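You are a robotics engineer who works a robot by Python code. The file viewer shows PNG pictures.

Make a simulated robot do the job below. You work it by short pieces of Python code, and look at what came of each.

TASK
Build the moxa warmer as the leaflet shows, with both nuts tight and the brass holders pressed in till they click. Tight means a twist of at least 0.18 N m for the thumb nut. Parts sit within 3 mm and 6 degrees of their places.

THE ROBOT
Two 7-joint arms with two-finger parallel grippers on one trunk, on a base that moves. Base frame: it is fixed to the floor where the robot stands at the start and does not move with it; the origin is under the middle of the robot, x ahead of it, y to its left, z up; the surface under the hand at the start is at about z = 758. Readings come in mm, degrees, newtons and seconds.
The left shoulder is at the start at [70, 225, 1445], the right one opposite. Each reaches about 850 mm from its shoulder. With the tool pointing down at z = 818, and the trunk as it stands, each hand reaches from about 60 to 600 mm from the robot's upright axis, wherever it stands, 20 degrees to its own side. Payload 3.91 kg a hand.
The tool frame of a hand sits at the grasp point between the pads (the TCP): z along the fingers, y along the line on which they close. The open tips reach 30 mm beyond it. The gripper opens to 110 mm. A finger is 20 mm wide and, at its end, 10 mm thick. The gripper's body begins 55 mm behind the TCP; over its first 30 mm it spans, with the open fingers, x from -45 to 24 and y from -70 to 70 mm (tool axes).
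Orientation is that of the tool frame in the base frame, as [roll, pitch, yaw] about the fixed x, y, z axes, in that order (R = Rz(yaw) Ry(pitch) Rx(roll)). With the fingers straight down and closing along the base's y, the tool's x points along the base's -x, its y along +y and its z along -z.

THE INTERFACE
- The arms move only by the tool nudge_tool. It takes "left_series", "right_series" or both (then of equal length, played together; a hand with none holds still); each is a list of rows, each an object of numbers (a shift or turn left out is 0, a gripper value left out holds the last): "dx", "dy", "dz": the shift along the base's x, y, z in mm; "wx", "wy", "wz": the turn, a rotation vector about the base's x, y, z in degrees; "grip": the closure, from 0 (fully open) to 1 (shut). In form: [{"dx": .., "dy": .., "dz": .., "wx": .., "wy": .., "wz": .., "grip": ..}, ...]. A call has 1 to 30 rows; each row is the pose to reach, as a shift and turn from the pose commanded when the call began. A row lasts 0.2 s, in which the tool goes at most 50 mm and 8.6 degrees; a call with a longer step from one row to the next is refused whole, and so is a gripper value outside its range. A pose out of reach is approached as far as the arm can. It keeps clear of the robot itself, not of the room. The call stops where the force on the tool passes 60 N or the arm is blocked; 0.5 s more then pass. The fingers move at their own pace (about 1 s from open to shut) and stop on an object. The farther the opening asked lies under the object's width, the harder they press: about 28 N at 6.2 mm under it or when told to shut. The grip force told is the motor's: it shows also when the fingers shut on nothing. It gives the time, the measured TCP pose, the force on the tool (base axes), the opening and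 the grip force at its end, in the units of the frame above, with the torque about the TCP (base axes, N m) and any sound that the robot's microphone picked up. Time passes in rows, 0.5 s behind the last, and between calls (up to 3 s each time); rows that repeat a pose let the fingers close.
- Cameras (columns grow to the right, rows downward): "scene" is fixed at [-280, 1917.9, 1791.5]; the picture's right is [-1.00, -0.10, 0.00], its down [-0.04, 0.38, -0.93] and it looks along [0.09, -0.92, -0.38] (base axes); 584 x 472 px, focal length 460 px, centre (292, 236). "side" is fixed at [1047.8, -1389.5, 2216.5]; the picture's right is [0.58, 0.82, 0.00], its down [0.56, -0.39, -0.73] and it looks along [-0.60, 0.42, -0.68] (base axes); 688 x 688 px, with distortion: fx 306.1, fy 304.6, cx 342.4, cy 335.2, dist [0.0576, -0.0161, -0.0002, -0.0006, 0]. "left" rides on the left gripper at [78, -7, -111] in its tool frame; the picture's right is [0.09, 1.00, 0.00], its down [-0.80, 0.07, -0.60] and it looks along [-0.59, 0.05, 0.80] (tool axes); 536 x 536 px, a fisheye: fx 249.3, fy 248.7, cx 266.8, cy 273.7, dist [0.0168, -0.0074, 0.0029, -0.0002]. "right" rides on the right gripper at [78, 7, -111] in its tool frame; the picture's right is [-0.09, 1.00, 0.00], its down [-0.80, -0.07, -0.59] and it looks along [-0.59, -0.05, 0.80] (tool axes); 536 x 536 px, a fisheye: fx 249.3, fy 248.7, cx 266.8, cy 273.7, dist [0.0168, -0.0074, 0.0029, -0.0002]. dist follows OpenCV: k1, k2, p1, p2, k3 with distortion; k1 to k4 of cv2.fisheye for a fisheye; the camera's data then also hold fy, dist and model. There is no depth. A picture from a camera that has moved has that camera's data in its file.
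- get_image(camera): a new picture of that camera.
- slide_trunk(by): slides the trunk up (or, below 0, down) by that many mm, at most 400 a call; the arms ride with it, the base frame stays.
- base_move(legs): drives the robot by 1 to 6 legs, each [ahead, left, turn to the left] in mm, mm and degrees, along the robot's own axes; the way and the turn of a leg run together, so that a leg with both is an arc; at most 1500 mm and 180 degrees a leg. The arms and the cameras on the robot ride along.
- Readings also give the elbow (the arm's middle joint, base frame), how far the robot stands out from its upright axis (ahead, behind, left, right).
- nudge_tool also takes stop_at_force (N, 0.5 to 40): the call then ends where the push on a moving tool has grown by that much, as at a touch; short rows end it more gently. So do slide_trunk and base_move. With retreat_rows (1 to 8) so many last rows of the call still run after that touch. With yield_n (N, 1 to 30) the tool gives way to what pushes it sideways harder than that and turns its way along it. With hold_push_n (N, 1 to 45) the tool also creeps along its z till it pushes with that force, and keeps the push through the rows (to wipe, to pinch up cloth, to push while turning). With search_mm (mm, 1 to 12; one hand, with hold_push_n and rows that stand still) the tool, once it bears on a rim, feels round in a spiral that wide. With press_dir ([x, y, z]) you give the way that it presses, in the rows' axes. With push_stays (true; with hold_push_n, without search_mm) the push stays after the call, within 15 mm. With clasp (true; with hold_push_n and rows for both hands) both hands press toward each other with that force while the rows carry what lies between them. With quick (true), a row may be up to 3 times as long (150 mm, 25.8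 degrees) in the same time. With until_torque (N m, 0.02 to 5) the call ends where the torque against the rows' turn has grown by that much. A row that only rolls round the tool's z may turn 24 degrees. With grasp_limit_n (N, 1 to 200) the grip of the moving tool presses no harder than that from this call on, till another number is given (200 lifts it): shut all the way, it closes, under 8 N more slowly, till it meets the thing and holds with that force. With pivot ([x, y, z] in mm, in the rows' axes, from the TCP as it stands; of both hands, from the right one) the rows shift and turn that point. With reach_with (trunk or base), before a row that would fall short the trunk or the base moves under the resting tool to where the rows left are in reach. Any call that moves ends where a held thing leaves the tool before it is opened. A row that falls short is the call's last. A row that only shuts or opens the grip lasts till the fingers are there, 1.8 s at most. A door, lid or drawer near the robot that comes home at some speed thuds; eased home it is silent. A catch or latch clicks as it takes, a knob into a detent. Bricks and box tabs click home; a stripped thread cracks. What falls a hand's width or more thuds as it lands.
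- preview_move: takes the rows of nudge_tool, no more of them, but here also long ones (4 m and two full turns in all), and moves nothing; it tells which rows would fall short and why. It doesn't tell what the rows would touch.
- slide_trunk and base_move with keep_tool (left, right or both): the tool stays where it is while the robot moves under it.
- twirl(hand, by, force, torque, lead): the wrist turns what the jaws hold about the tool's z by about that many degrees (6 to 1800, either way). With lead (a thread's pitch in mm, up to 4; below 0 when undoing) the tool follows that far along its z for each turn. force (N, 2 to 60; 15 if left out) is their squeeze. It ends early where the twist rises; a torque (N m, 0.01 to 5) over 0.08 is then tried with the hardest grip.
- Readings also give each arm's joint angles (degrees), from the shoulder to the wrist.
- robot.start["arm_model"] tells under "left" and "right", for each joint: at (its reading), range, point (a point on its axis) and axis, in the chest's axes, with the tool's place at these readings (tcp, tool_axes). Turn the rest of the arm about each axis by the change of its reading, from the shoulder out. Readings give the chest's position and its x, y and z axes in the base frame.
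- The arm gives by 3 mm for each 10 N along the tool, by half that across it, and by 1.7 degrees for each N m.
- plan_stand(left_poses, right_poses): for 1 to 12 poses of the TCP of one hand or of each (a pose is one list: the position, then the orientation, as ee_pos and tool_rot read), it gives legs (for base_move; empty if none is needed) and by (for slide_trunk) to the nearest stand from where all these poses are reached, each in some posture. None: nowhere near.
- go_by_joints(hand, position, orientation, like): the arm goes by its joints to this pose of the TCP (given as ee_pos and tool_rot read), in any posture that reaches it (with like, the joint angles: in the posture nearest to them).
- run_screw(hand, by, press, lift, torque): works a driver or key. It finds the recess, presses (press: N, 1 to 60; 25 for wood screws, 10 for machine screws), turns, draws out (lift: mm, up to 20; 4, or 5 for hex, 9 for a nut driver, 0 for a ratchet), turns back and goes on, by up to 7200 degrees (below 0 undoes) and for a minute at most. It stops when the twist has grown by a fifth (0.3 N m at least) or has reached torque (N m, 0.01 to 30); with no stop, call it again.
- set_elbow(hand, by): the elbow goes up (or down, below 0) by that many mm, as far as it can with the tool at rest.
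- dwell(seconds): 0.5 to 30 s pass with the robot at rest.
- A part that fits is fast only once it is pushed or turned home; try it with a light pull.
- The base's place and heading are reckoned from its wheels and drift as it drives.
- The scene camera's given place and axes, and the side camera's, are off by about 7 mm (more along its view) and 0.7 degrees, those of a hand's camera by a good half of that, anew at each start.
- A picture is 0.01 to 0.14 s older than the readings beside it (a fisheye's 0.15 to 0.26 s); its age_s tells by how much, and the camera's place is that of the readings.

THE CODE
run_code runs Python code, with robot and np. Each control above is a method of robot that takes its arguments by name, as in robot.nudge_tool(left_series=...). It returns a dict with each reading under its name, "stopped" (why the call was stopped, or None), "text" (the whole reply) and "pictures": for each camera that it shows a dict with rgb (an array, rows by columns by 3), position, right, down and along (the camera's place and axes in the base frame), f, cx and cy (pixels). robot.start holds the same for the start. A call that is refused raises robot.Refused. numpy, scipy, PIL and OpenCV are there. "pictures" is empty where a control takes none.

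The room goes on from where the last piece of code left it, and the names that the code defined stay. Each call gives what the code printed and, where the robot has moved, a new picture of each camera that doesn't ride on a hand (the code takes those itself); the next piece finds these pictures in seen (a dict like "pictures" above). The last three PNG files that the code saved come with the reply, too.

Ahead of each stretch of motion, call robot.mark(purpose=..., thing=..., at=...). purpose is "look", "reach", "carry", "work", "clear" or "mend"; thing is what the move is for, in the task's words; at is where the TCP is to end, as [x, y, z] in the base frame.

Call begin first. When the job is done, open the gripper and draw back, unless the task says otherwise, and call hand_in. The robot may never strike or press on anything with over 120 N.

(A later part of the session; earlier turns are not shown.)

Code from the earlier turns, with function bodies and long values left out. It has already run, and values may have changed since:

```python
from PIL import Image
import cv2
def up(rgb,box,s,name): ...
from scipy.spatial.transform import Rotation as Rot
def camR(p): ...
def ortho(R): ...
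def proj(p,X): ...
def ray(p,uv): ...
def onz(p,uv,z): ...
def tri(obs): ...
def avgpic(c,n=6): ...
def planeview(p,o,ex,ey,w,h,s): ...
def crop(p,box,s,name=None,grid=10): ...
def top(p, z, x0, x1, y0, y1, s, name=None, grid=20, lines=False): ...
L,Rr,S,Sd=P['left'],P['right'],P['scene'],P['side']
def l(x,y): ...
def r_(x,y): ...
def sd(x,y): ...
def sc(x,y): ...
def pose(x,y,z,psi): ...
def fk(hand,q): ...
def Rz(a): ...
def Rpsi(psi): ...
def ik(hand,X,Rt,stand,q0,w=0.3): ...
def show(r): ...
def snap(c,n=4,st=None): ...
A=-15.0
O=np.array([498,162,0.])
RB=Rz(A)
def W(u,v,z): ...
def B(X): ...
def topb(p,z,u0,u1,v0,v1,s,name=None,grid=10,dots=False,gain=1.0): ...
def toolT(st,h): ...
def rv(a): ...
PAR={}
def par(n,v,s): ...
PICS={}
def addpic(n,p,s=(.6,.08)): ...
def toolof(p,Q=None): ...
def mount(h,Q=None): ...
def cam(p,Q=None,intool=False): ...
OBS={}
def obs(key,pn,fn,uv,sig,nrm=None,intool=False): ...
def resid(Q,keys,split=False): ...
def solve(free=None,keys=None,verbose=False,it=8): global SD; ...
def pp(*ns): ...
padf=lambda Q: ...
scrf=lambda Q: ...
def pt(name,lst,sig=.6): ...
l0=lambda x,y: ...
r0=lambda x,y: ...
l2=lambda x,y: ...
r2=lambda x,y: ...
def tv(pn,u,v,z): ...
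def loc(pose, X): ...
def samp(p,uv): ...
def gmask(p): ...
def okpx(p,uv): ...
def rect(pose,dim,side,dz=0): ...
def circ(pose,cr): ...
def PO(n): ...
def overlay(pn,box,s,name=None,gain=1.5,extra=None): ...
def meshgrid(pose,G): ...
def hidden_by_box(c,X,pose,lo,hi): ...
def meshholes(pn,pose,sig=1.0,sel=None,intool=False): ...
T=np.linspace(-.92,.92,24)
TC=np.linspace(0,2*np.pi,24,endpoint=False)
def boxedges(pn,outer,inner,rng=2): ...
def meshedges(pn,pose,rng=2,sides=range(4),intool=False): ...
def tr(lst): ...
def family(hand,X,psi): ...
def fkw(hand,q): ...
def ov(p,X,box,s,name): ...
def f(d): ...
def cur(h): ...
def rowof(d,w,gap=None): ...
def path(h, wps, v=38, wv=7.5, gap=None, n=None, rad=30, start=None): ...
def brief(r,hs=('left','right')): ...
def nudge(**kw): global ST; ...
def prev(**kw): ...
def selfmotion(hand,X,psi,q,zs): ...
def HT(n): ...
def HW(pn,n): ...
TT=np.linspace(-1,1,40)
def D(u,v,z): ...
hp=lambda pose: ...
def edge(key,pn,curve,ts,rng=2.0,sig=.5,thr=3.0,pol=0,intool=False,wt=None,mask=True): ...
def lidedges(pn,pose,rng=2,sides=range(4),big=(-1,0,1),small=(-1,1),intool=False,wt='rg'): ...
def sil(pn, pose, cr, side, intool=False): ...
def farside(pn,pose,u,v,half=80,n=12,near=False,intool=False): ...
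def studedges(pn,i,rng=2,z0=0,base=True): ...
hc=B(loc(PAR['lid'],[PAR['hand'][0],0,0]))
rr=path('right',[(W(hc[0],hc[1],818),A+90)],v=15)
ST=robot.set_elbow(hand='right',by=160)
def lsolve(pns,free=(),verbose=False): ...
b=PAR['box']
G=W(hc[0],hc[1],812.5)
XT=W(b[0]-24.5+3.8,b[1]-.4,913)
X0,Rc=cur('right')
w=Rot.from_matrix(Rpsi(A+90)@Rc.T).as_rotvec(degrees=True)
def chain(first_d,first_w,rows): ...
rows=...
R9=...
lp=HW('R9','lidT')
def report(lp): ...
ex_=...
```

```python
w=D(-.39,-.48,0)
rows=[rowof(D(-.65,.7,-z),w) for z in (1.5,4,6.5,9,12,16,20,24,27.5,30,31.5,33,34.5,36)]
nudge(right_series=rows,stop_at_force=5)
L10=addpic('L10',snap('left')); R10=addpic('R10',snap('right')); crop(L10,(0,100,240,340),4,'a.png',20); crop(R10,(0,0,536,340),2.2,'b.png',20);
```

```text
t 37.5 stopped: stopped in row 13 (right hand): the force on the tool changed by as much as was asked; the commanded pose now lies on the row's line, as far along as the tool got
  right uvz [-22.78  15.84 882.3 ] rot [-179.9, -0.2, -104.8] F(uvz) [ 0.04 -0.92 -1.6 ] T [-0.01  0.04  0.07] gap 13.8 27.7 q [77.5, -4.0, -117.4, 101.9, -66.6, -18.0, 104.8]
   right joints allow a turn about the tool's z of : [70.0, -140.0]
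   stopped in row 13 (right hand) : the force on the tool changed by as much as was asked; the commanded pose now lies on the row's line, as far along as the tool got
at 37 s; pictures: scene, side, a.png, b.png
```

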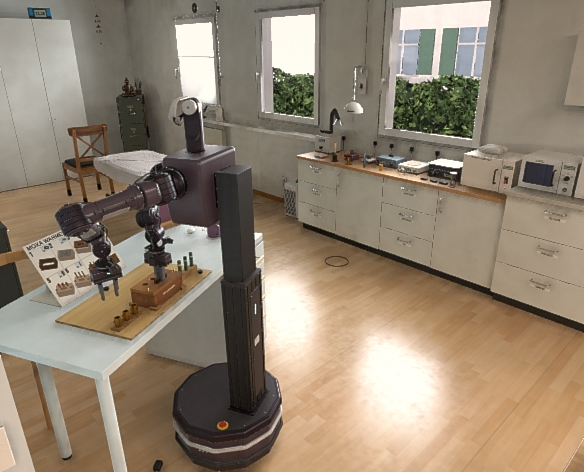

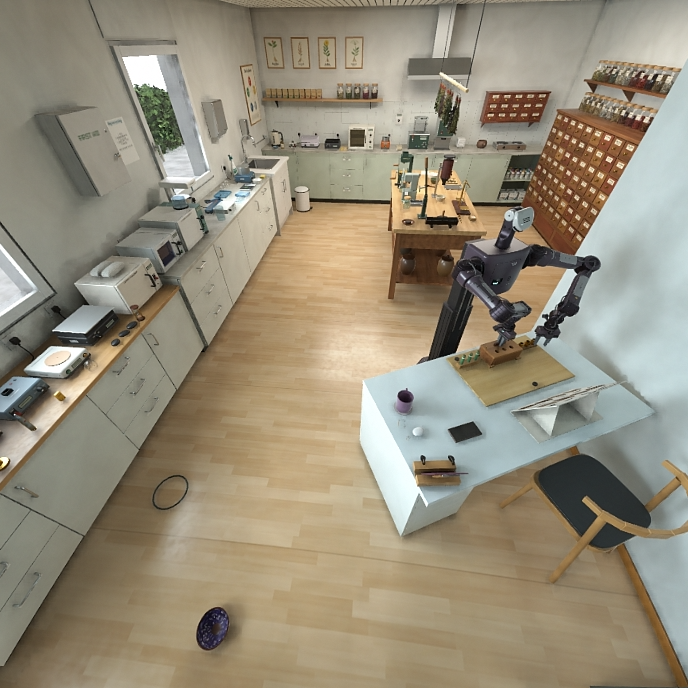

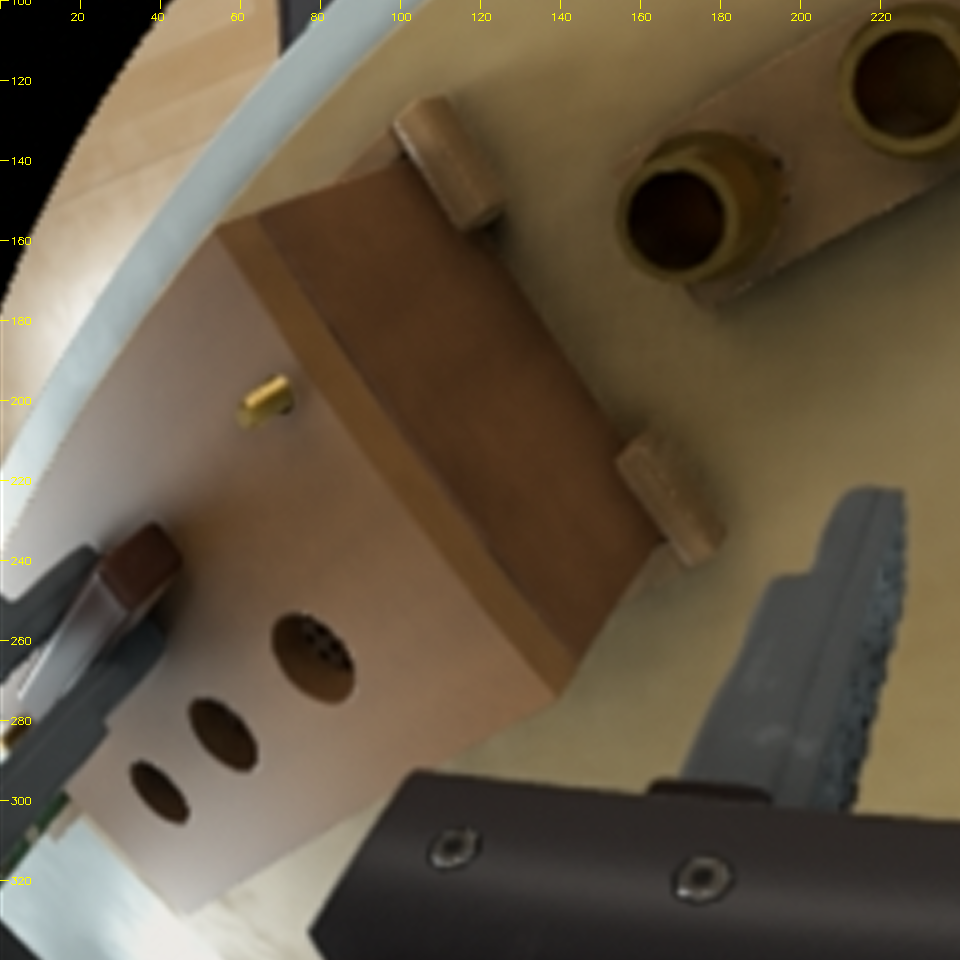

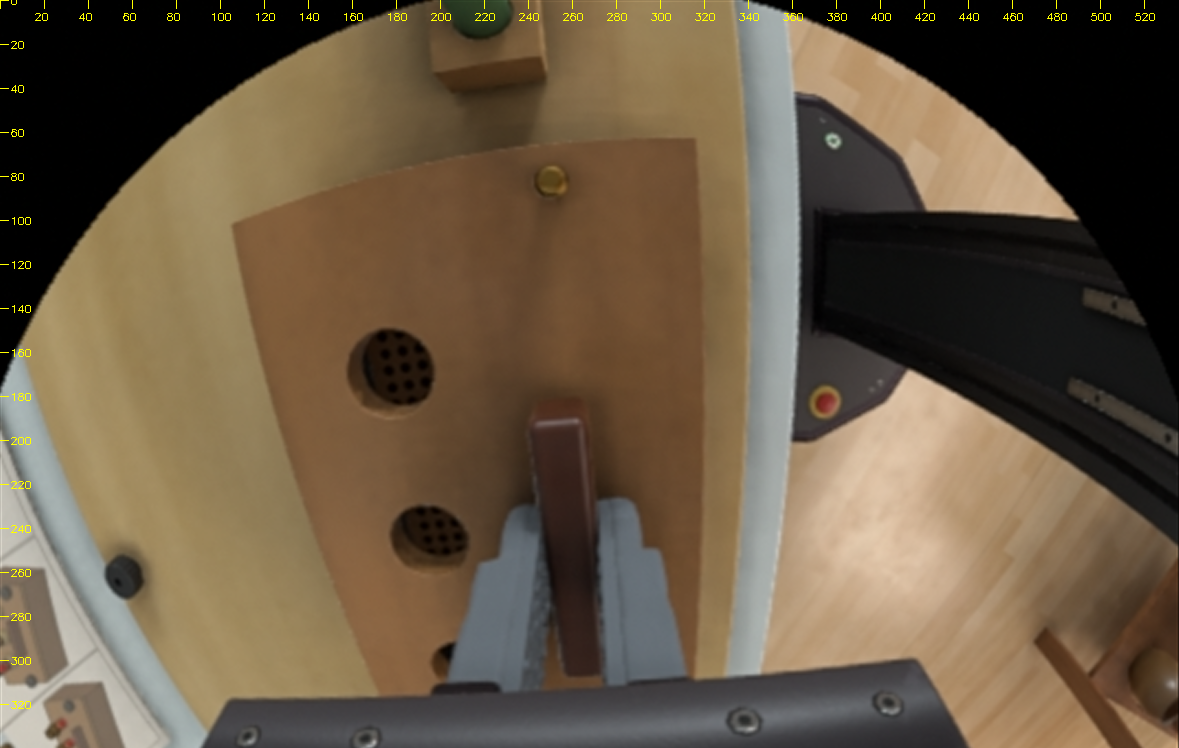

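```python
BF=lambda Q,X:O+np.asarray(X,float)@RB.T
for n in('n1','n2'): print(B(PAR['p_'+n]))
n1=B(PAR['p_n1']); n2=B(PAR['p_n2']); zb=PAR['board'][2]; print(zb)
def ring(u,v,z,r,n=24): a=np.linspace(0,2*np.pi,n,endpoint=False); return np.array([W(u+r*np.cos(t),v+r*np.sin(t),z) for t in a])
ims=[]
for pn,n in [('R10',n2),('L5',n2),('L1',n2),('R2',n1),('R0',n1),('L0',n1)]:
    c=proj(cam(PICS[pn]),W(n[0],n[1],n[2]-6)); ims.append(cv2.resize(overlay(pn,(c[0]-16,c[1]-16,c[0]+16,c[1]+16),12,gain=2,extra=np.r_[ring(*n,12.5),ring(n[0],n[1],zb,12.5,12)]),(384,384)))
Image.fromarray(np.vstack([np.hstack(ims[:3]),np.hstack(ims[3:])])).save('a.png')
Image.fromarray(np.hstack([crop(S,(96,279,116,299),20),crop(S,(190,262,210,282),20)])).save('b.png')
```

```text
[ -57.77 -242.63  786.38]
[256.27  52.93 786.55]
770.0405617601507
at 37 s; pictures: a.png, b.png
```

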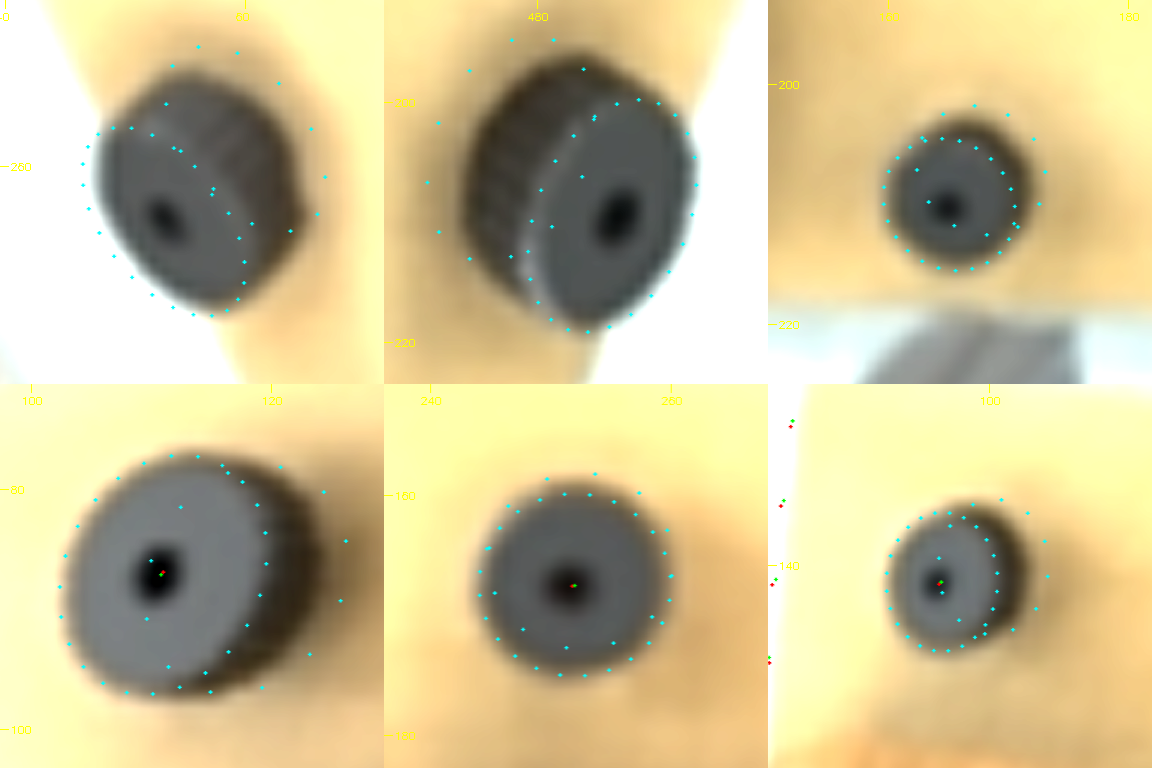

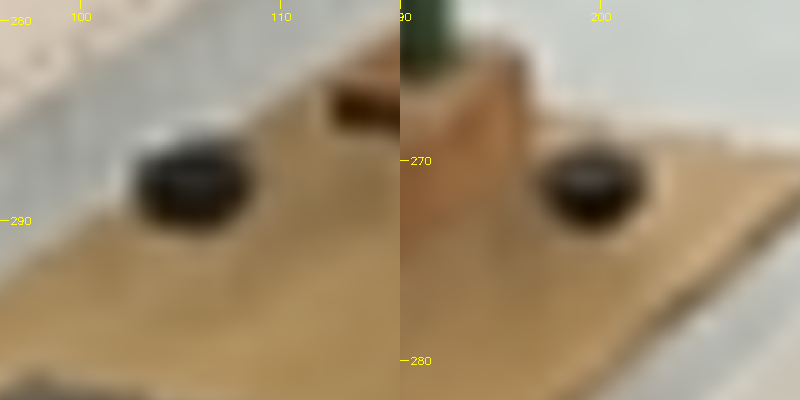

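```python
X0,Rc=cur('right')
rr=[rowof((0,0,0),(0,0,0),44)]+path('right',[(X0+[0,0,45],None),(W(n1[0],n1[1],915),A+180),(W(n1[0],n1[1],850),None)],wv=8.2,rad=22)
lr=[rowof((0,0,0),(0,0,0),44)]+path('left',[(W(n2[0],n2[1],872),A-30),(W(n2[0],n2[1],838),None)],n=len(rr)-1,rad=18)
print(len(rr),len(lr))
if prev(left_series=lr,right_series=rr):
    robot.mark(purpose='reach',thing='thumb nuts',at=W(n1[0],n1[1],801).tolist())
    nudge(left_series=lr,right_series=rr)
    L11=addpic('L11',snap('left')); R11=addpic('R11',snap('right'))
    overlay('L11',(0,0,536,340),2.2,'a.png',1.2,extra=ring(*n2,12.3)); overlay('R11',(0,0,536,340),2.2,'b.png',1.2,extra=ring(*n1,12.3))
    crop(avgpic('side'),(420,270,560,400),7,'c.png',20)
```

```text
16 16
preview: every row is in reach
t 42.3 stopped: None
  left uvz [254.91  52.05 838.9 ] rot [179.8, 0.0, 135.1] F(uvz) [0.28 0.49 0.2 ] T [ 0.05  0.02 -0.01] gap 44.2 0.0 q [71.1, 12.8, -105.7, 56.4, -63.3, -5.1, 105.3]
  right uvz [ -58.84 -242.49  850.3 ] rot [-179.6, -0.2, -14.8] F(uvz) [ 0.2  -0.36 -0.1 ] T [-0.02  0.03  0.03] gap 44.7 0.1 q [69.3, 55.7, -125.5, 126.2, -48.5, -38.6, -31.2]
   left joints allow a turn about the tool's z of : [300.0, -210.0]
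   right joints allow a turn about the tool's z of : [210.0, -150.0]
at 42 s; pictures: scene, side, a.png, b.png, c.png
```

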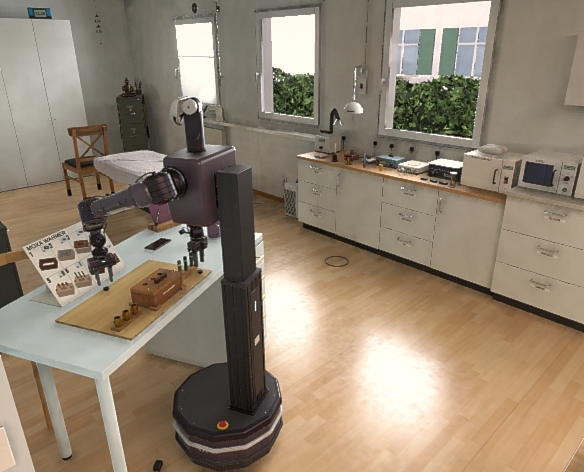

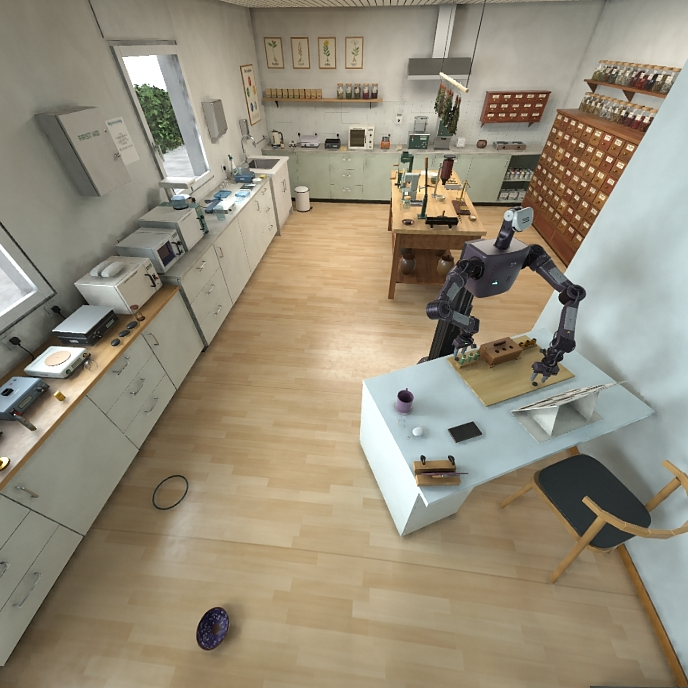

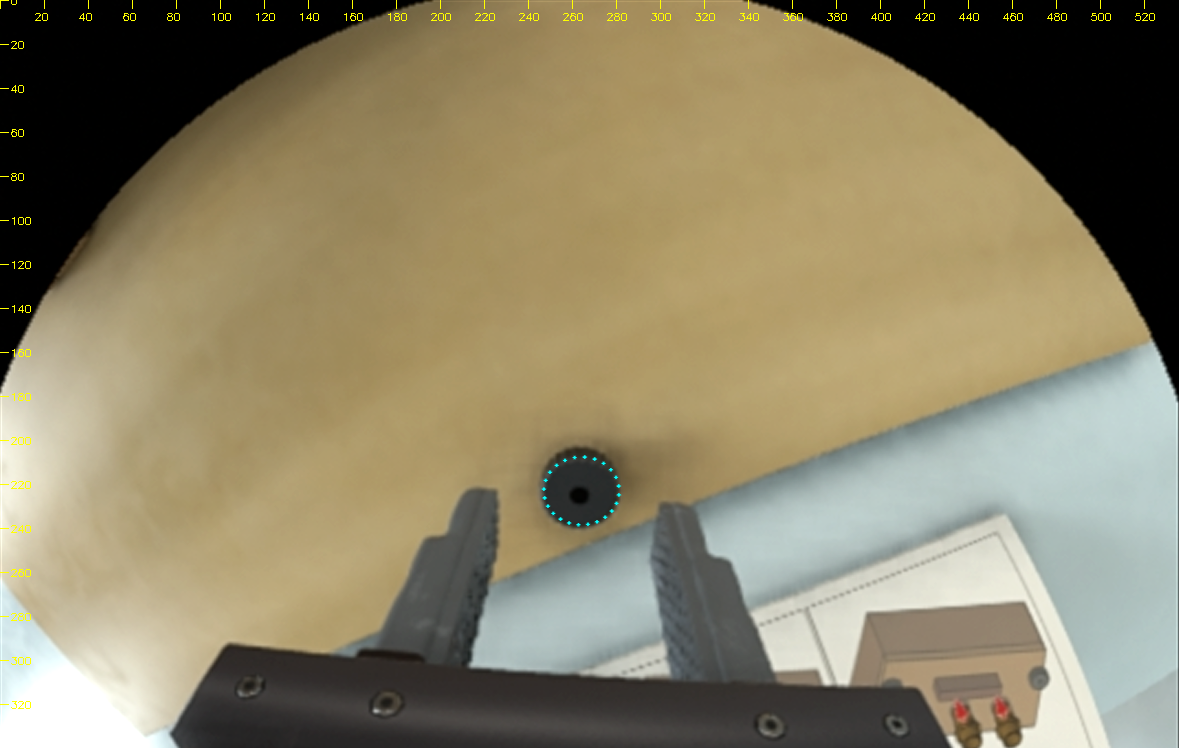

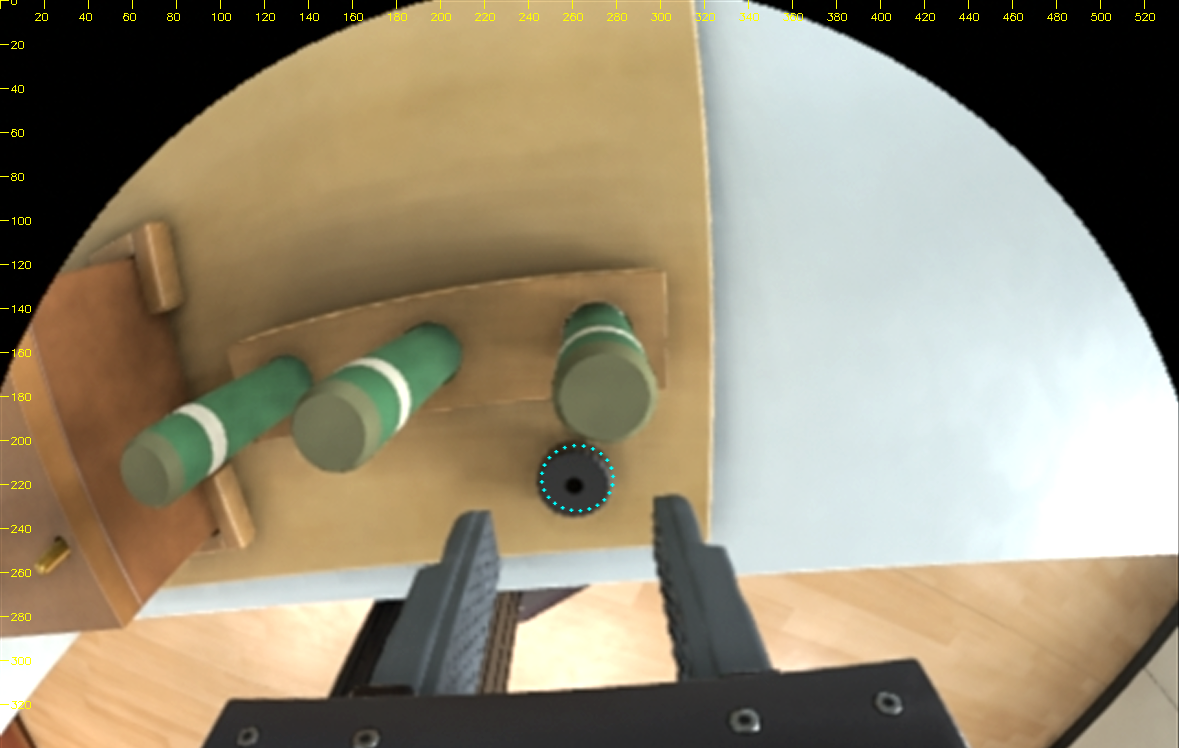

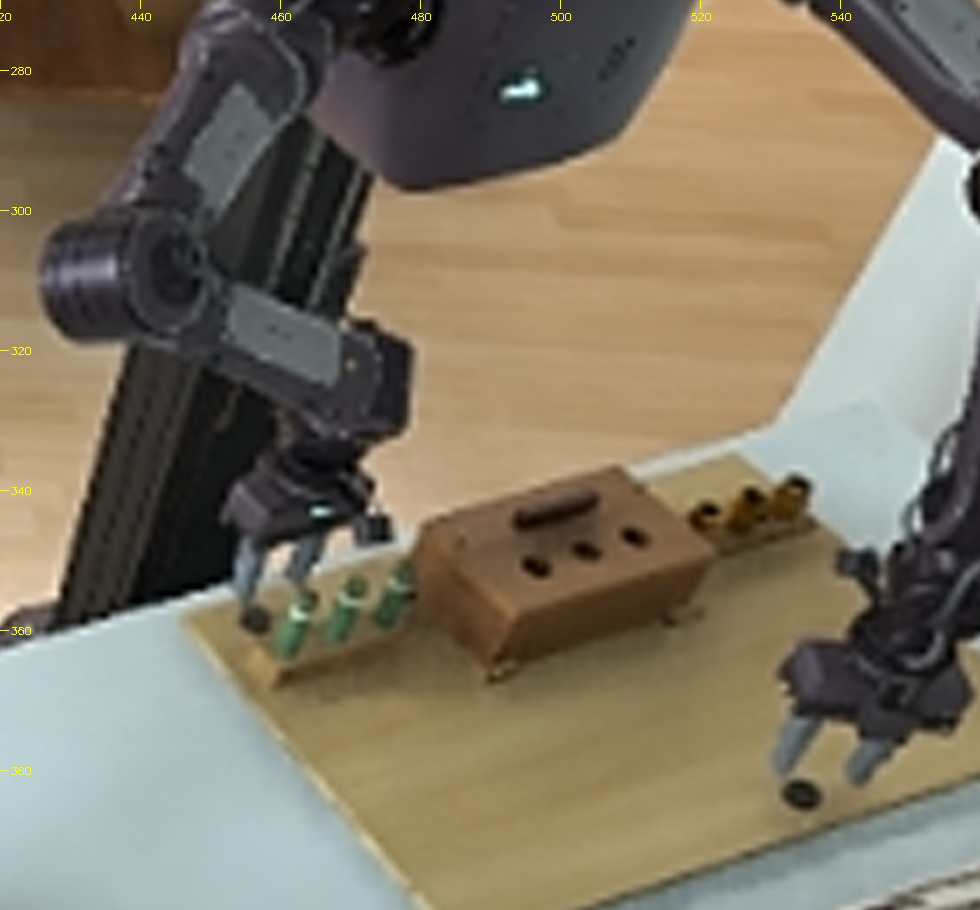

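```python
def darkspot(pn,uv,r=4,it=8):
    p=PICS[pn]; g=np.arange(-r,r+.01,.25); Dd=np.array([(a,b) for a in g for b in g if a*a+b*b<=r*r]); uv=np.array(uv,float)
    for i in range(it):
        v=samp(p,uv+Dd).mean(-1); w=np.clip(.3*v.min()+.7*np.percentile(v,75)-v,0,None); uv=uv+w@Dd/w.sum()
    return uv
for pn,n,r in [('L11','n2',7),('R11','n1',7),('L5','n2',3.5),('L1','n2',3),('L2','n2',3.3),('R1','n1',3.5),('R2','n1',4.5),('R3','n1',4.5)]:
    uv=darkspot(pn,proj(cam(PICS[pn]),PAR['p_'+n]),r); obs('p_'+n,pn,lambda Q,n=n:Q['p_'+n],uv,.2)
def boardedges(pn,sides,rng=2.5):
    for s in sides: edge(f'bd{s}',pn,rect(PO('board'),lambda Q:Q['boardd'],s),np.linspace(-.98,.98,60),rng,1.2,thr=15,wt=(-1,0,1))
par('stick',[9,.7],1)
def stickedges(pn,ids,rng=2.5):
    for i in ids:
        q=B(PAR[f'p_s{i}']); edge(f'sk{i}',pn,circ(BF,lambda Q,i=i:(*B(Q[f'p_s{i}']),Q['stick'][0]-.3)),farside(pn,BF,q[0],q[1],100,14),rng,.6)
for it in range(2):
    boardedges('L11',[1],3); boardedges('R11',[0,2],3); stickedges('R11',[1,2,3],4 if it==0 else 2)
    for pn in('R2','R3','R1'): stickedges(pn,[1,2,3],2)
    solve()
pp('m_left','m_right','pad','d_L11','d_R11','board','stick','box','stud')
for n in('n1','n2','s1','s2','s3'): print(n,B(PAR['p_'+n]),SD['p_'+n])
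for p,n in((L11,'n2'),(R11,'n1')):
    t,R=toolof(p); print(n,'in tool',(PAR['p_'+n]-t)@R)
overlay('R11',(40,110,340,280),4,'a.png');
```

```text
m_left [-3.64  2.8  -0.13 -0.19  0.29  0.02] +- [0.27 0.14 1.37 0.05 0.06 0.06]
m_right [-2.13  2.48  1.01 -0.39  0.17 -0.17] +- [0.27 0.22 1.37 0.05 0.06 0.07]
pad [ 9.55 27.41 55.44] +- [0.11 1.4  0.16]
d_L11 [-0.39  0.82 -0.55 -0.01  0.02  0.05] +- [0.5  0.47 0.9  0.11 0.12 0.1 ]
d_R11 [ 1.16 -1.05  0.98 -0.   -0.08 -0.02] +- [0.52 0.57 0.61 0.11 0.1  0.08]
board [ 93.94  15.28 769.4   -0.01] +- [0.35 0.33 1.54 0.07]
stick [9.06 0.7 ] +- [0.07 1.  ]
box [ -0.79  15.34 840.31   0.02] +- [0.29 0.28 1.39 0.07]
stud [-24.16 -95.31 -24.9   94.53  23.71   3.05] +- [0.23 0.15 0.11 0.18 0.25 0.03]
n1 [ -58.32 -242.09  787.67] [0.51 0.5  1.57]
n2 [256.12  52.65 786.81] [0.5  0.45 1.51]
s1 [  -5.27 -253.88  868.73] [0.45 0.54 1.5 ]
s2 [  -5.3  -204.35  869.04] [0.41 0.47 1.5 ]
s3 [  -5.4  -154.6   868.54] [0.38 0.42 1.53]
n2 in tool [-1.61  0.66 51.55]
n1 in tool [-1.18 -0.66 63.61]
at 42 s; pictures: a.png
```

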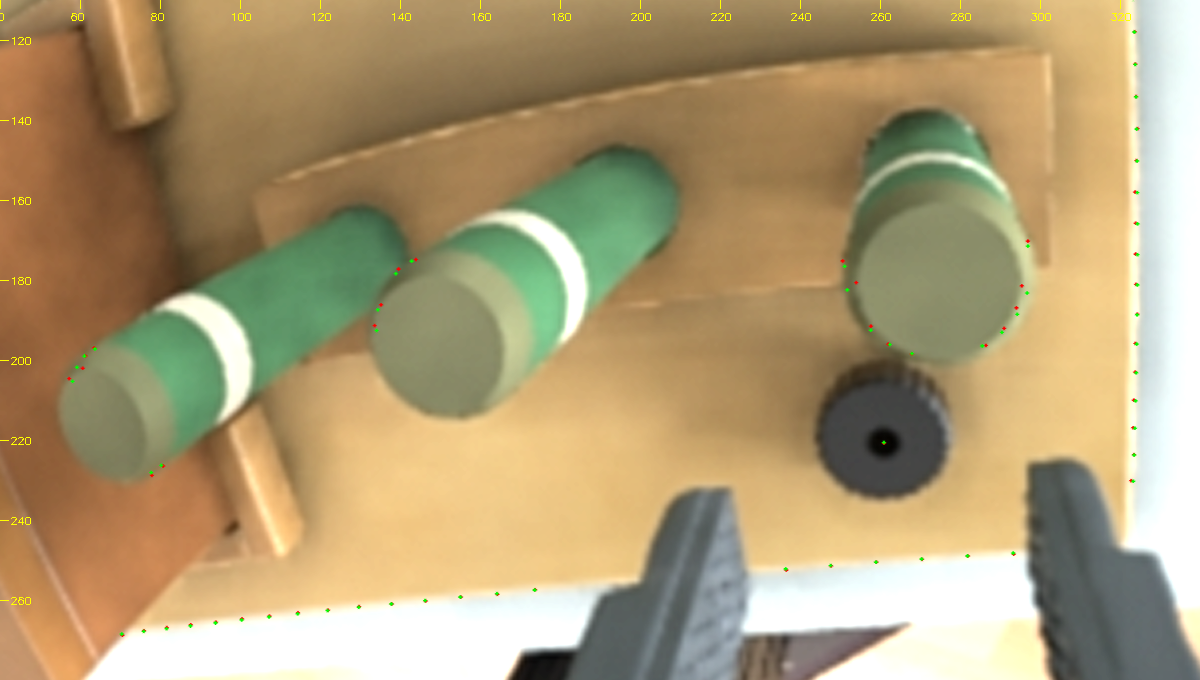

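```python
lr=path('left',[(PAR['p_n2']+[0,0,15],A-30)],v=14,n=6); rr=path('right',[(PAR['p_n1']+[0,0,14.7],A+180)],v=14,n=6)
nudge(left_series=lr,right_series=rr)
L12=addpic('L12',snap('left')); R12=addpic('R12',snap('right'))
n1=B(PAR['p_n1']); n2=B(PAR['p_n2'])
overlay('L12',(180,180,350,320),6,'a.png',1.6,extra=ring(*n2,12.3)); overlay('R12',(0,100,536,340),2.4,'b.png',1.2,extra=ring(*n1,12.3));
```

```text
t 43.9 stopped: None
  left uvz [256.71  51.91 801.5 ] rot [179.7, 0.0, 135.0] F(uvz) [-0.31 -0.39 -0.2 ] T [0.01 0.02 0.01] gap 44.2 0.0 q [67.2, 8.6, -107.4, 47.4, -59.6, -3.6, 101.6]
  right uvz [ -59.62 -240.73  802.4 ] rot [179.7, 0.4, -15.0] F(uvz) [-0.39  0.31 -0.6 ] T [-0.03  0.    0.03] gap 44.7 0.0 q [60.8, 51.9, -123.3, 117.0, -42.3, -39.4, -37.2]
   left joints allow a turn about the tool's z of : [300.0, -200.0]
   right joints allow a turn about the tool's z of : [230.0, -140.0]
at 44 s; pictures: scene, side, a.png, b.png
```

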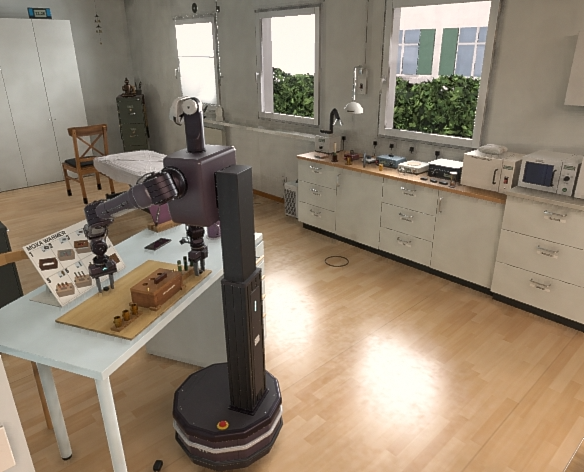

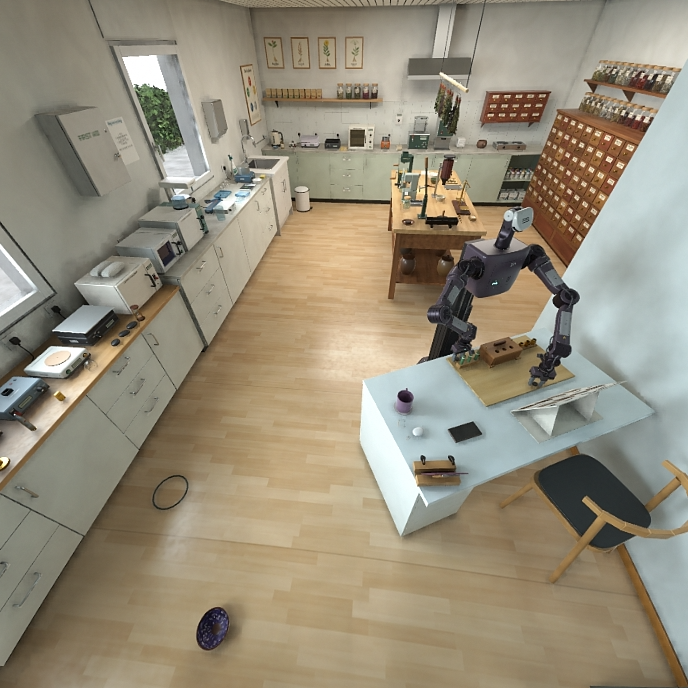

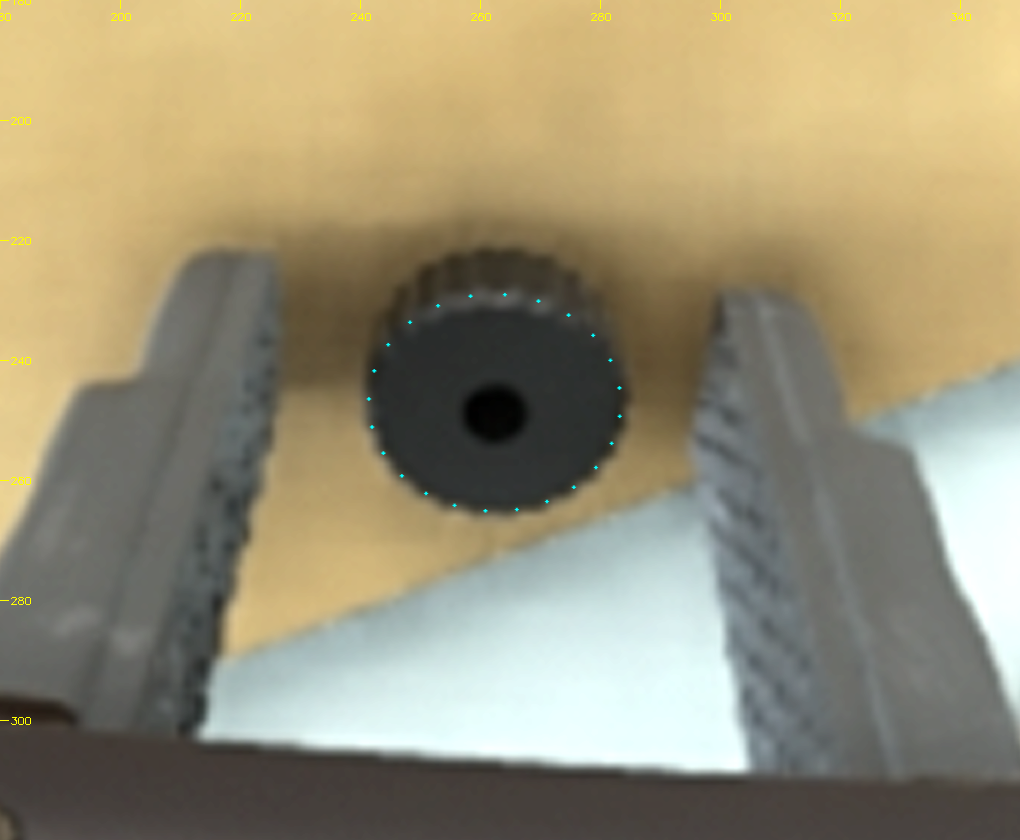

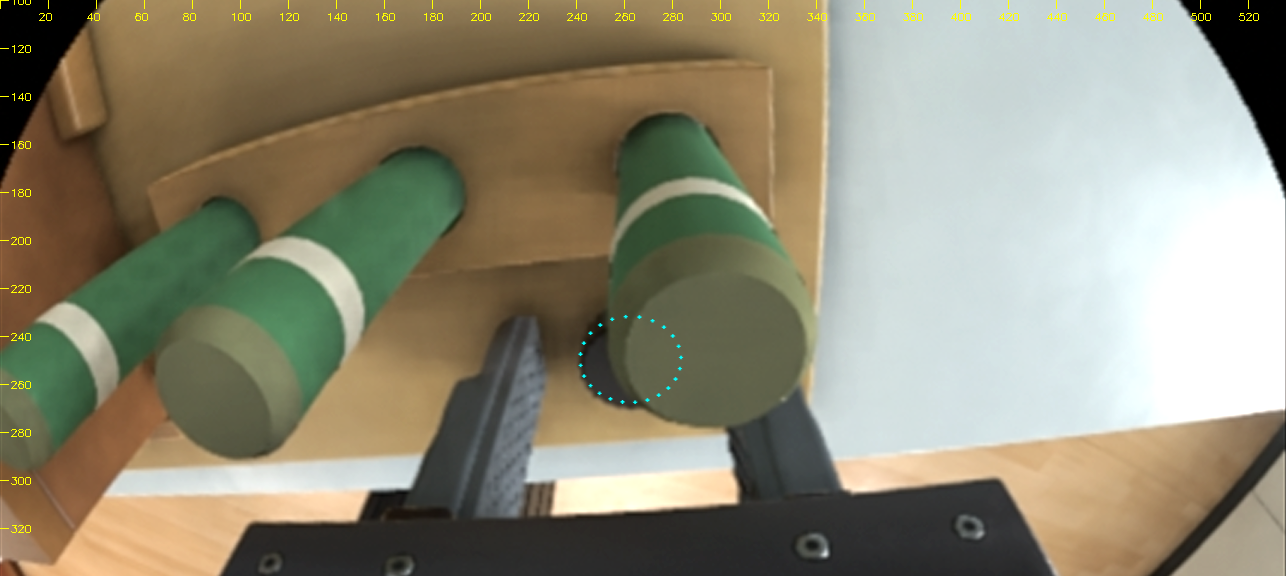

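```python
par('nut',[12.5,10,2.9],[1,2,1])
uv=darkspot('L12',proj(cam(L12),PAR['p_n2']),8); obs('p_n2','L12',lambda Q:Q['p_n2'],uv,.1)
for it in range(2):
    boardedges('L12',[1],3); edge('bd0','R12',rect(PO('board'),lambda Q:Q['boardd'],0),np.r_[np.linspace(-.88,-.78,8),np.linspace(-.66,-.58,8)],3,1.2,thr=15,wt=(-1,0,1)); edge('bd2','R12',rect(PO('board'),lambda Q:Q['boardd'],2),np.linspace(-.7,-.1,20),3,1.2,thr=15,wt=(-1,0,1))
    for pn,n in(('L11','n2'),('L12','n2'),('R11','n1'),('R12','n1')):
        q=B(PAR['p_'+n]); a=farside(pn,BF,q[0],q[1],85,24)
        if pn=='R12': a=a[proj(cam(R12),circ(BF,lambda Q:(*q,12.5))(PAR,a))[:,0]<262]
        edge('ne'+n,pn,circ(BF,lambda Q,n=n:(*B(Q['p_'+n]),Q['nut'][0])),a,3,.4,pol=-1)
    lsolve(['L11','L12','R11','R12'],['nut'])
pp('nut','d_L12','d_R12')
for p,n in((L12,'n2'),(R12,'n1')):
    t,R=toolof(p); print(n,'in tool',(PAR['p_'+n]-t)@R,'tilt',R[:,2]@RB*57.3)
overlay('R12',(180,180,350,320),6,'b.png',1.5);
```

```text
nut [12.31 10.    2.9 ] +- [0.06 2.   1.  ]
d_L12 [-0.46  0.36 -0.06 -0.1   0.05  0.13] +- [0.31 0.27 0.65 0.11 0.11 0.09]
d_R12 [ 1.47 -0.55 -0.49 -0.03 -0.04  0.  ] +- [0.38 0.16 0.48 0.12 0.12 0.1 ]
n2 in tool [ 0.31  0.37 14.63] tilt [  0.13   0.15 -57.3 ]
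n1 in tool [-0.17  1.12 14.25] tilt [ -0.35  -0.32 -57.3 ]
at 44 s; pictures: b.png
```

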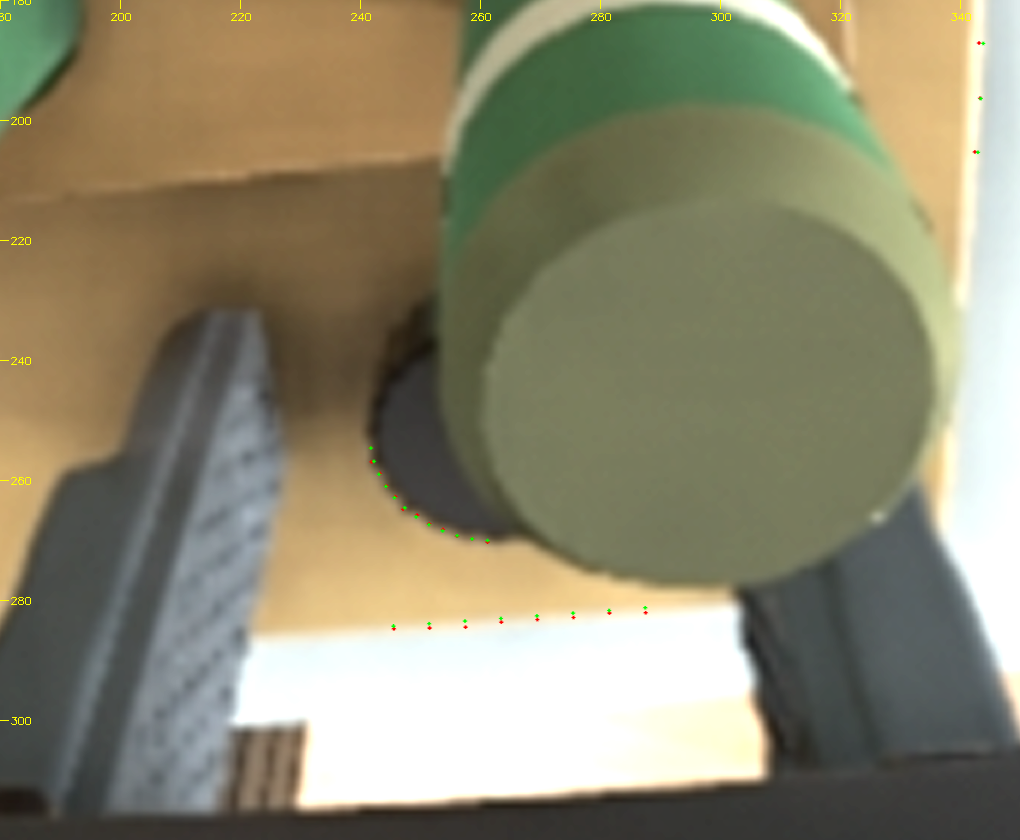

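```python
S1=loc(PAR['box'],[PAR['stud'][0],PAR['stud'][1],PAR['stud'][4]]); S2=loc(PAR['box'],[PAR['stud'][2],PAR['stud'][3],PAR['stud'][4]]); print(B(S1),B(S2))
X0,Rc=cur('right'); d=Rc@np.array([-.15,.9,0])
rr=[rowof(d,(0,0,0),34),rowof(d,(0,0,0),0)]+chain(d,(0,0,0),path('right',[(X0+d+[0,0,118],None),(S1+[0,0,58],A+180),(S1+[0,0,39],None)],start=(X0+d,Rc),v=34,rad=25))
dl=cur('left')[1]@np.array([.3,.35,0])
lr=[rowof(dl,(0,0,0),34)]+[rowof(dl,(0,0,0),0)]*(len(rr)-1)
if prev(left_series=lr,right_series=rr):
    robot.mark(purpose='carry',thing='thumb nut',at=(S1+[0,0,31]).tolist())
    nudge(left_series=lr,right_series=rr)
    R13=addpic('R13',snap('right')); crop(R13,(0,0,536,340),2.2,'a.png',20)
    L13=addpic('L13',snap('left')); crop(L13,(180,180,350,320),4,'b.png',20)
```

```text
[-24.91 -79.98 864.01] [-25.72 109.87 864.01]
preview: every row is in reach
t 48.4 stopped: None
  left uvz [256.36  52.85 800.9 ] rot [-179.8, 0.0, 135.0] F(uvz) [ 0.24 -0.14  0.4 ] T [ 0.   -0.01  0.01] gap 24.8 28.5 q [67.1, 9.2, -107.2, 48.1, -59.3, -3.8, 101.6]
  right uvz [-25.53 -80.14 902.3 ] rot [-179.8, 0.1, -14.9] F(uvz) [ 0.26  0.59 -0.6 ] T [-0.01  0.02 -0.04] gap 24.9 27.2 q [75.9, 17.1, -114.4, 118.6, -70.7, -25.7, 9.8]
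   left joints allow a turn about the tool's z of : [300.0, -200.0]
   right joints allow a turn about the tool's z of : [160.0, -200.0]
at 48 s; pictures: scene, side, a.png, b.png
```

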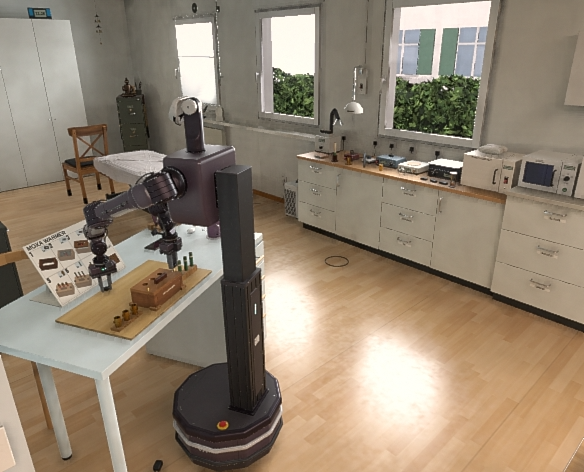

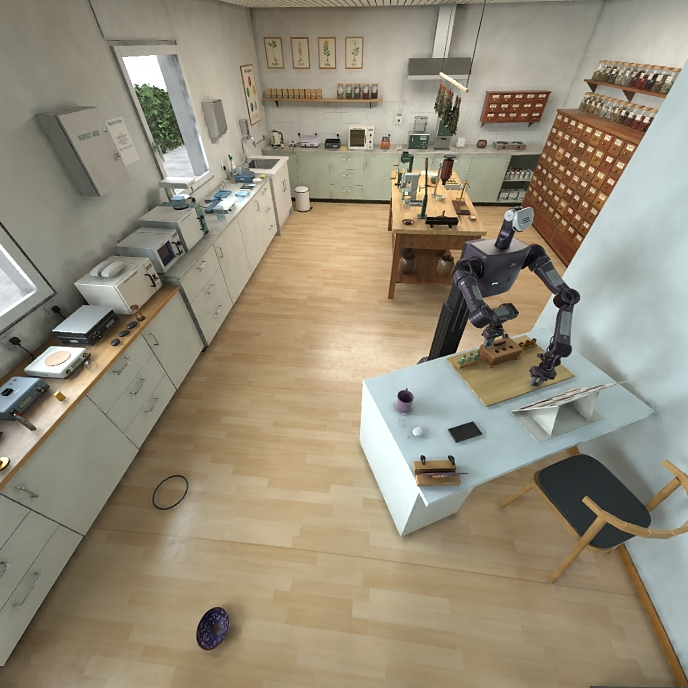

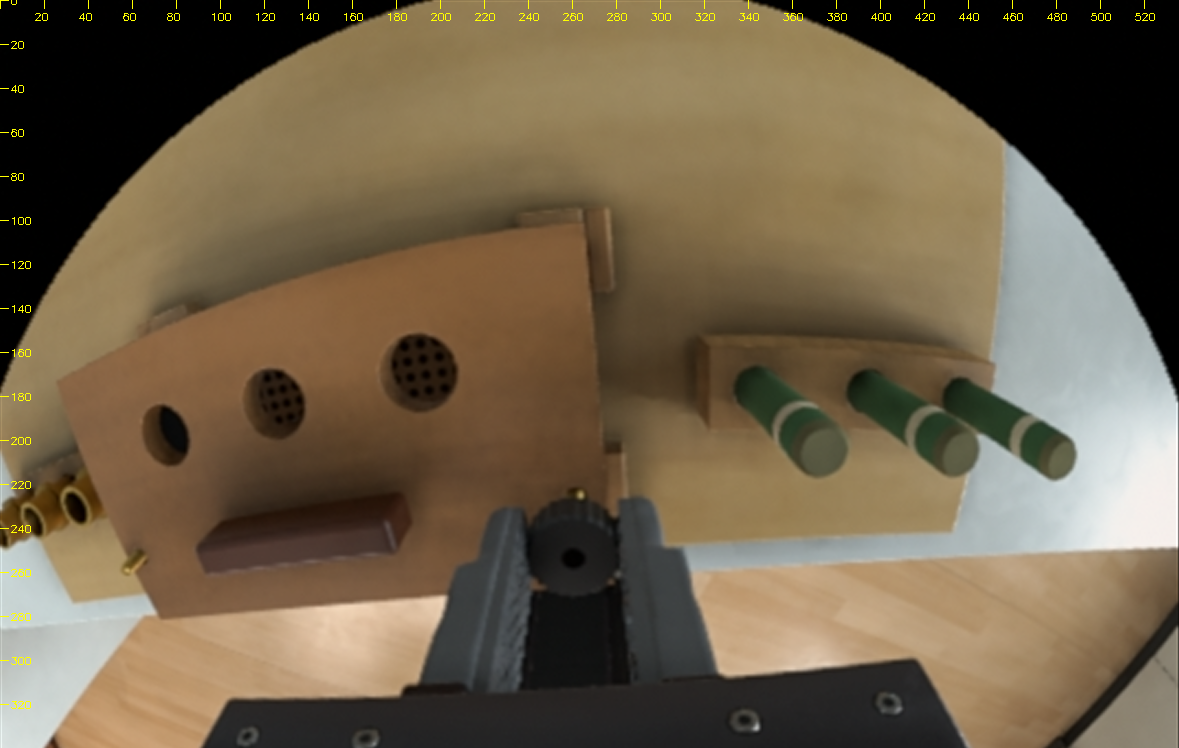

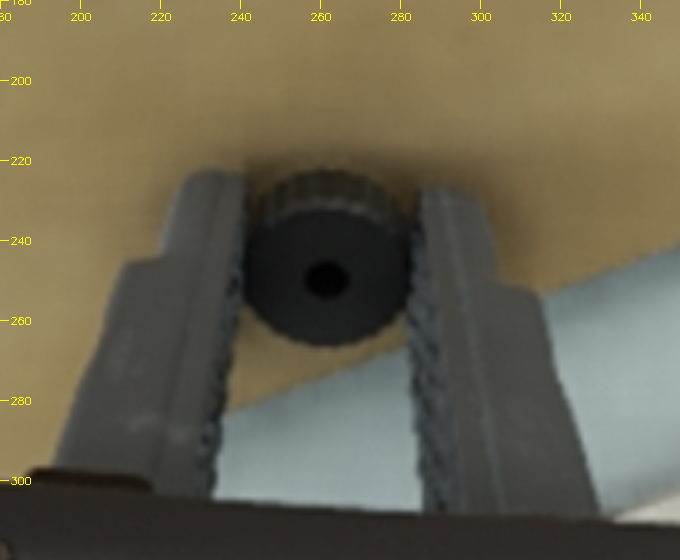

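```python
par('lid2',[-0.2,15,853.3,0],[5,5,3,1]); LP2=PO('lid2')
def studtop(pn,i,rng=2):
    for s in(-1,1): edge(f'ss{i}{s}',pn,sil(pn,PO('box'),lambda Q:(Q['stud'][2*i],Q['stud'][2*i+1],13,Q['stud'][4],Q['stud'][5]),s),np.linspace(.1,.9,6),rng,.6,wt=(0,1,-1))
    edge(f'st{i}',pn,circ(PO('box'),lambda Q:(Q['stud'][2*i],Q['stud'][2*i+1],Q['stud'][4],Q['stud'][5])),farside(pn,PO('box'),*PAR['stud'][2*i:2*i+2],n=8),rng,.6,wt=(0,1,-1))
    edge(f'sb{i}',pn,circ(PO('box'),lambda Q:(Q['stud'][2*i],Q['stud'][2*i+1],12,Q['stud'][5])),farside(pn,PO('box'),*PAR['stud'][2*i:2*i+2],n=8,near=True),rng,1.0,wt=(0,1,-1))
for it,g in enumerate((3,2,1.5)):
    lidedges('R13',LP2,rng=g,small=(),sides=[1,2,3]); edge('le0','R13',rect(LP2,lambda Q:Q['lidd'][:2],0),T,g,1.2,wt=(-1,0,1),thr=15); boardedges('R13',[2]); edge('bd0','R13',rect(PO('board'),lambda Q:Q['boardd'],0),np.linspace(-.97,-.55,12),2.5,1.2,thr=15,wt=(-1,0,1))
    lidedges('R10',LP2,rng=g,small=(),big=(-1,0),sides=[0,1,2]); boardedges('R10',[0,1]); studtop('R10',0)
    lidedges('L10',LP2,rng=g,small=(),sides=[1]); boardedges('L10',[3]); studtop('L10',1); studtop('R11',0); studtop('R13',1)
    stickedges('R13',[1,2,3],g)
    lsolve(['R13','R10','L10','R11'],['lid2'])
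solve()
pp('lid2','lidd','box','stud','d_R13','d_R10','d_L10','m_right','m_left')
S1=loc(PAR['box'],[PAR['stud'][0],PAR['stud'][1],PAR['stud'][4]]); S2=loc(PAR['box'],[PAR['stud'][2],PAR['stud'][3],PAR['stud'][4]]); print(B(S1),B(S2))
def nut_in_tool(pn,z):
    c=cam(PICS[pn],intool=True); uv=darkspot(pn,proj(c,np.array([0,0,z])),8); return onz(c,uv,z)
t,R=toolof(R12); zr=((PAR['p_n1']-t)@R)[2]; t,R=toolof(L12); zl=((PAR['p_n2']-t)@R)[2]
NR=nut_in_tool('R13',zr); NL=nut_in_tool('L13',zl); print(NR,NL)
t,R=toolof(R13); print('hub-stud',B(t+R@(NR+[0,0,17.3]))-B(S1),'tilt',R[:,2]@RB*57.3)
s=B(S1); overlay('R13',(230,205,295,275),12,'a.png',1.8,extra=np.r_[ring(s[0],s[1],853,3),ring(s[0],s[1],864,3)]); overlay('R13',(0,80,500,300),2.6,'b.png',1.3);
```

```text
lid2 [  0.1   14.23 853.22   0.26] +- [0.28 0.29 1.27 0.1 ]
lidd [ 59.71 104.27 -25.25  94.8   21.71  51.92  12.04   3.49] +- [0.11 0.15 0.1  0.13 0.08 0.09 0.03 0.03]
box [ -0.89  15.54 840.41  -0.03] +- [0.25 0.25 1.26 0.07]
stud [-24.59 -95.28 -24.86  94.43  23.33   3.04] +- [0.16 0.14 0.11 0.16 0.2  0.03]
d_R13 [ 0.29 -0.31  0.38  0.13  0.03  0.01] +- [0.37 0.34 0.29 0.07 0.1  0.05]
d_R10 [ 0.29 -1.28  0.63 -0.02  0.05  0.14] +- [0.3  0.33 0.36 0.11 0.08 0.08]
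d_L10 [-1.03 -0.27 -0.12 -0.06  0.02  0.03] +- [0.36 0.42 0.39 0.09 0.11 0.08]
m_right [-1.82  2.6   0.96 -0.36  0.11 -0.14] +- [0.24 0.2  1.25 0.05 0.06 0.06]
m_left [-3.34  2.8  -0.19 -0.18  0.23  0.05] +- [0.25 0.13 1.25 0.05 0.06 0.06]
[-25.53 -79.73 863.74] [-25.7  109.98 863.74]
[-0.38 -0.13 14.34] [-0.54 -0.15 14.98]
hub-stud [-0.1  -0.32  7.31] tilt [ -0.16   0.32 -57.3 ]
at 48 s; pictures: a.png, b.png
```

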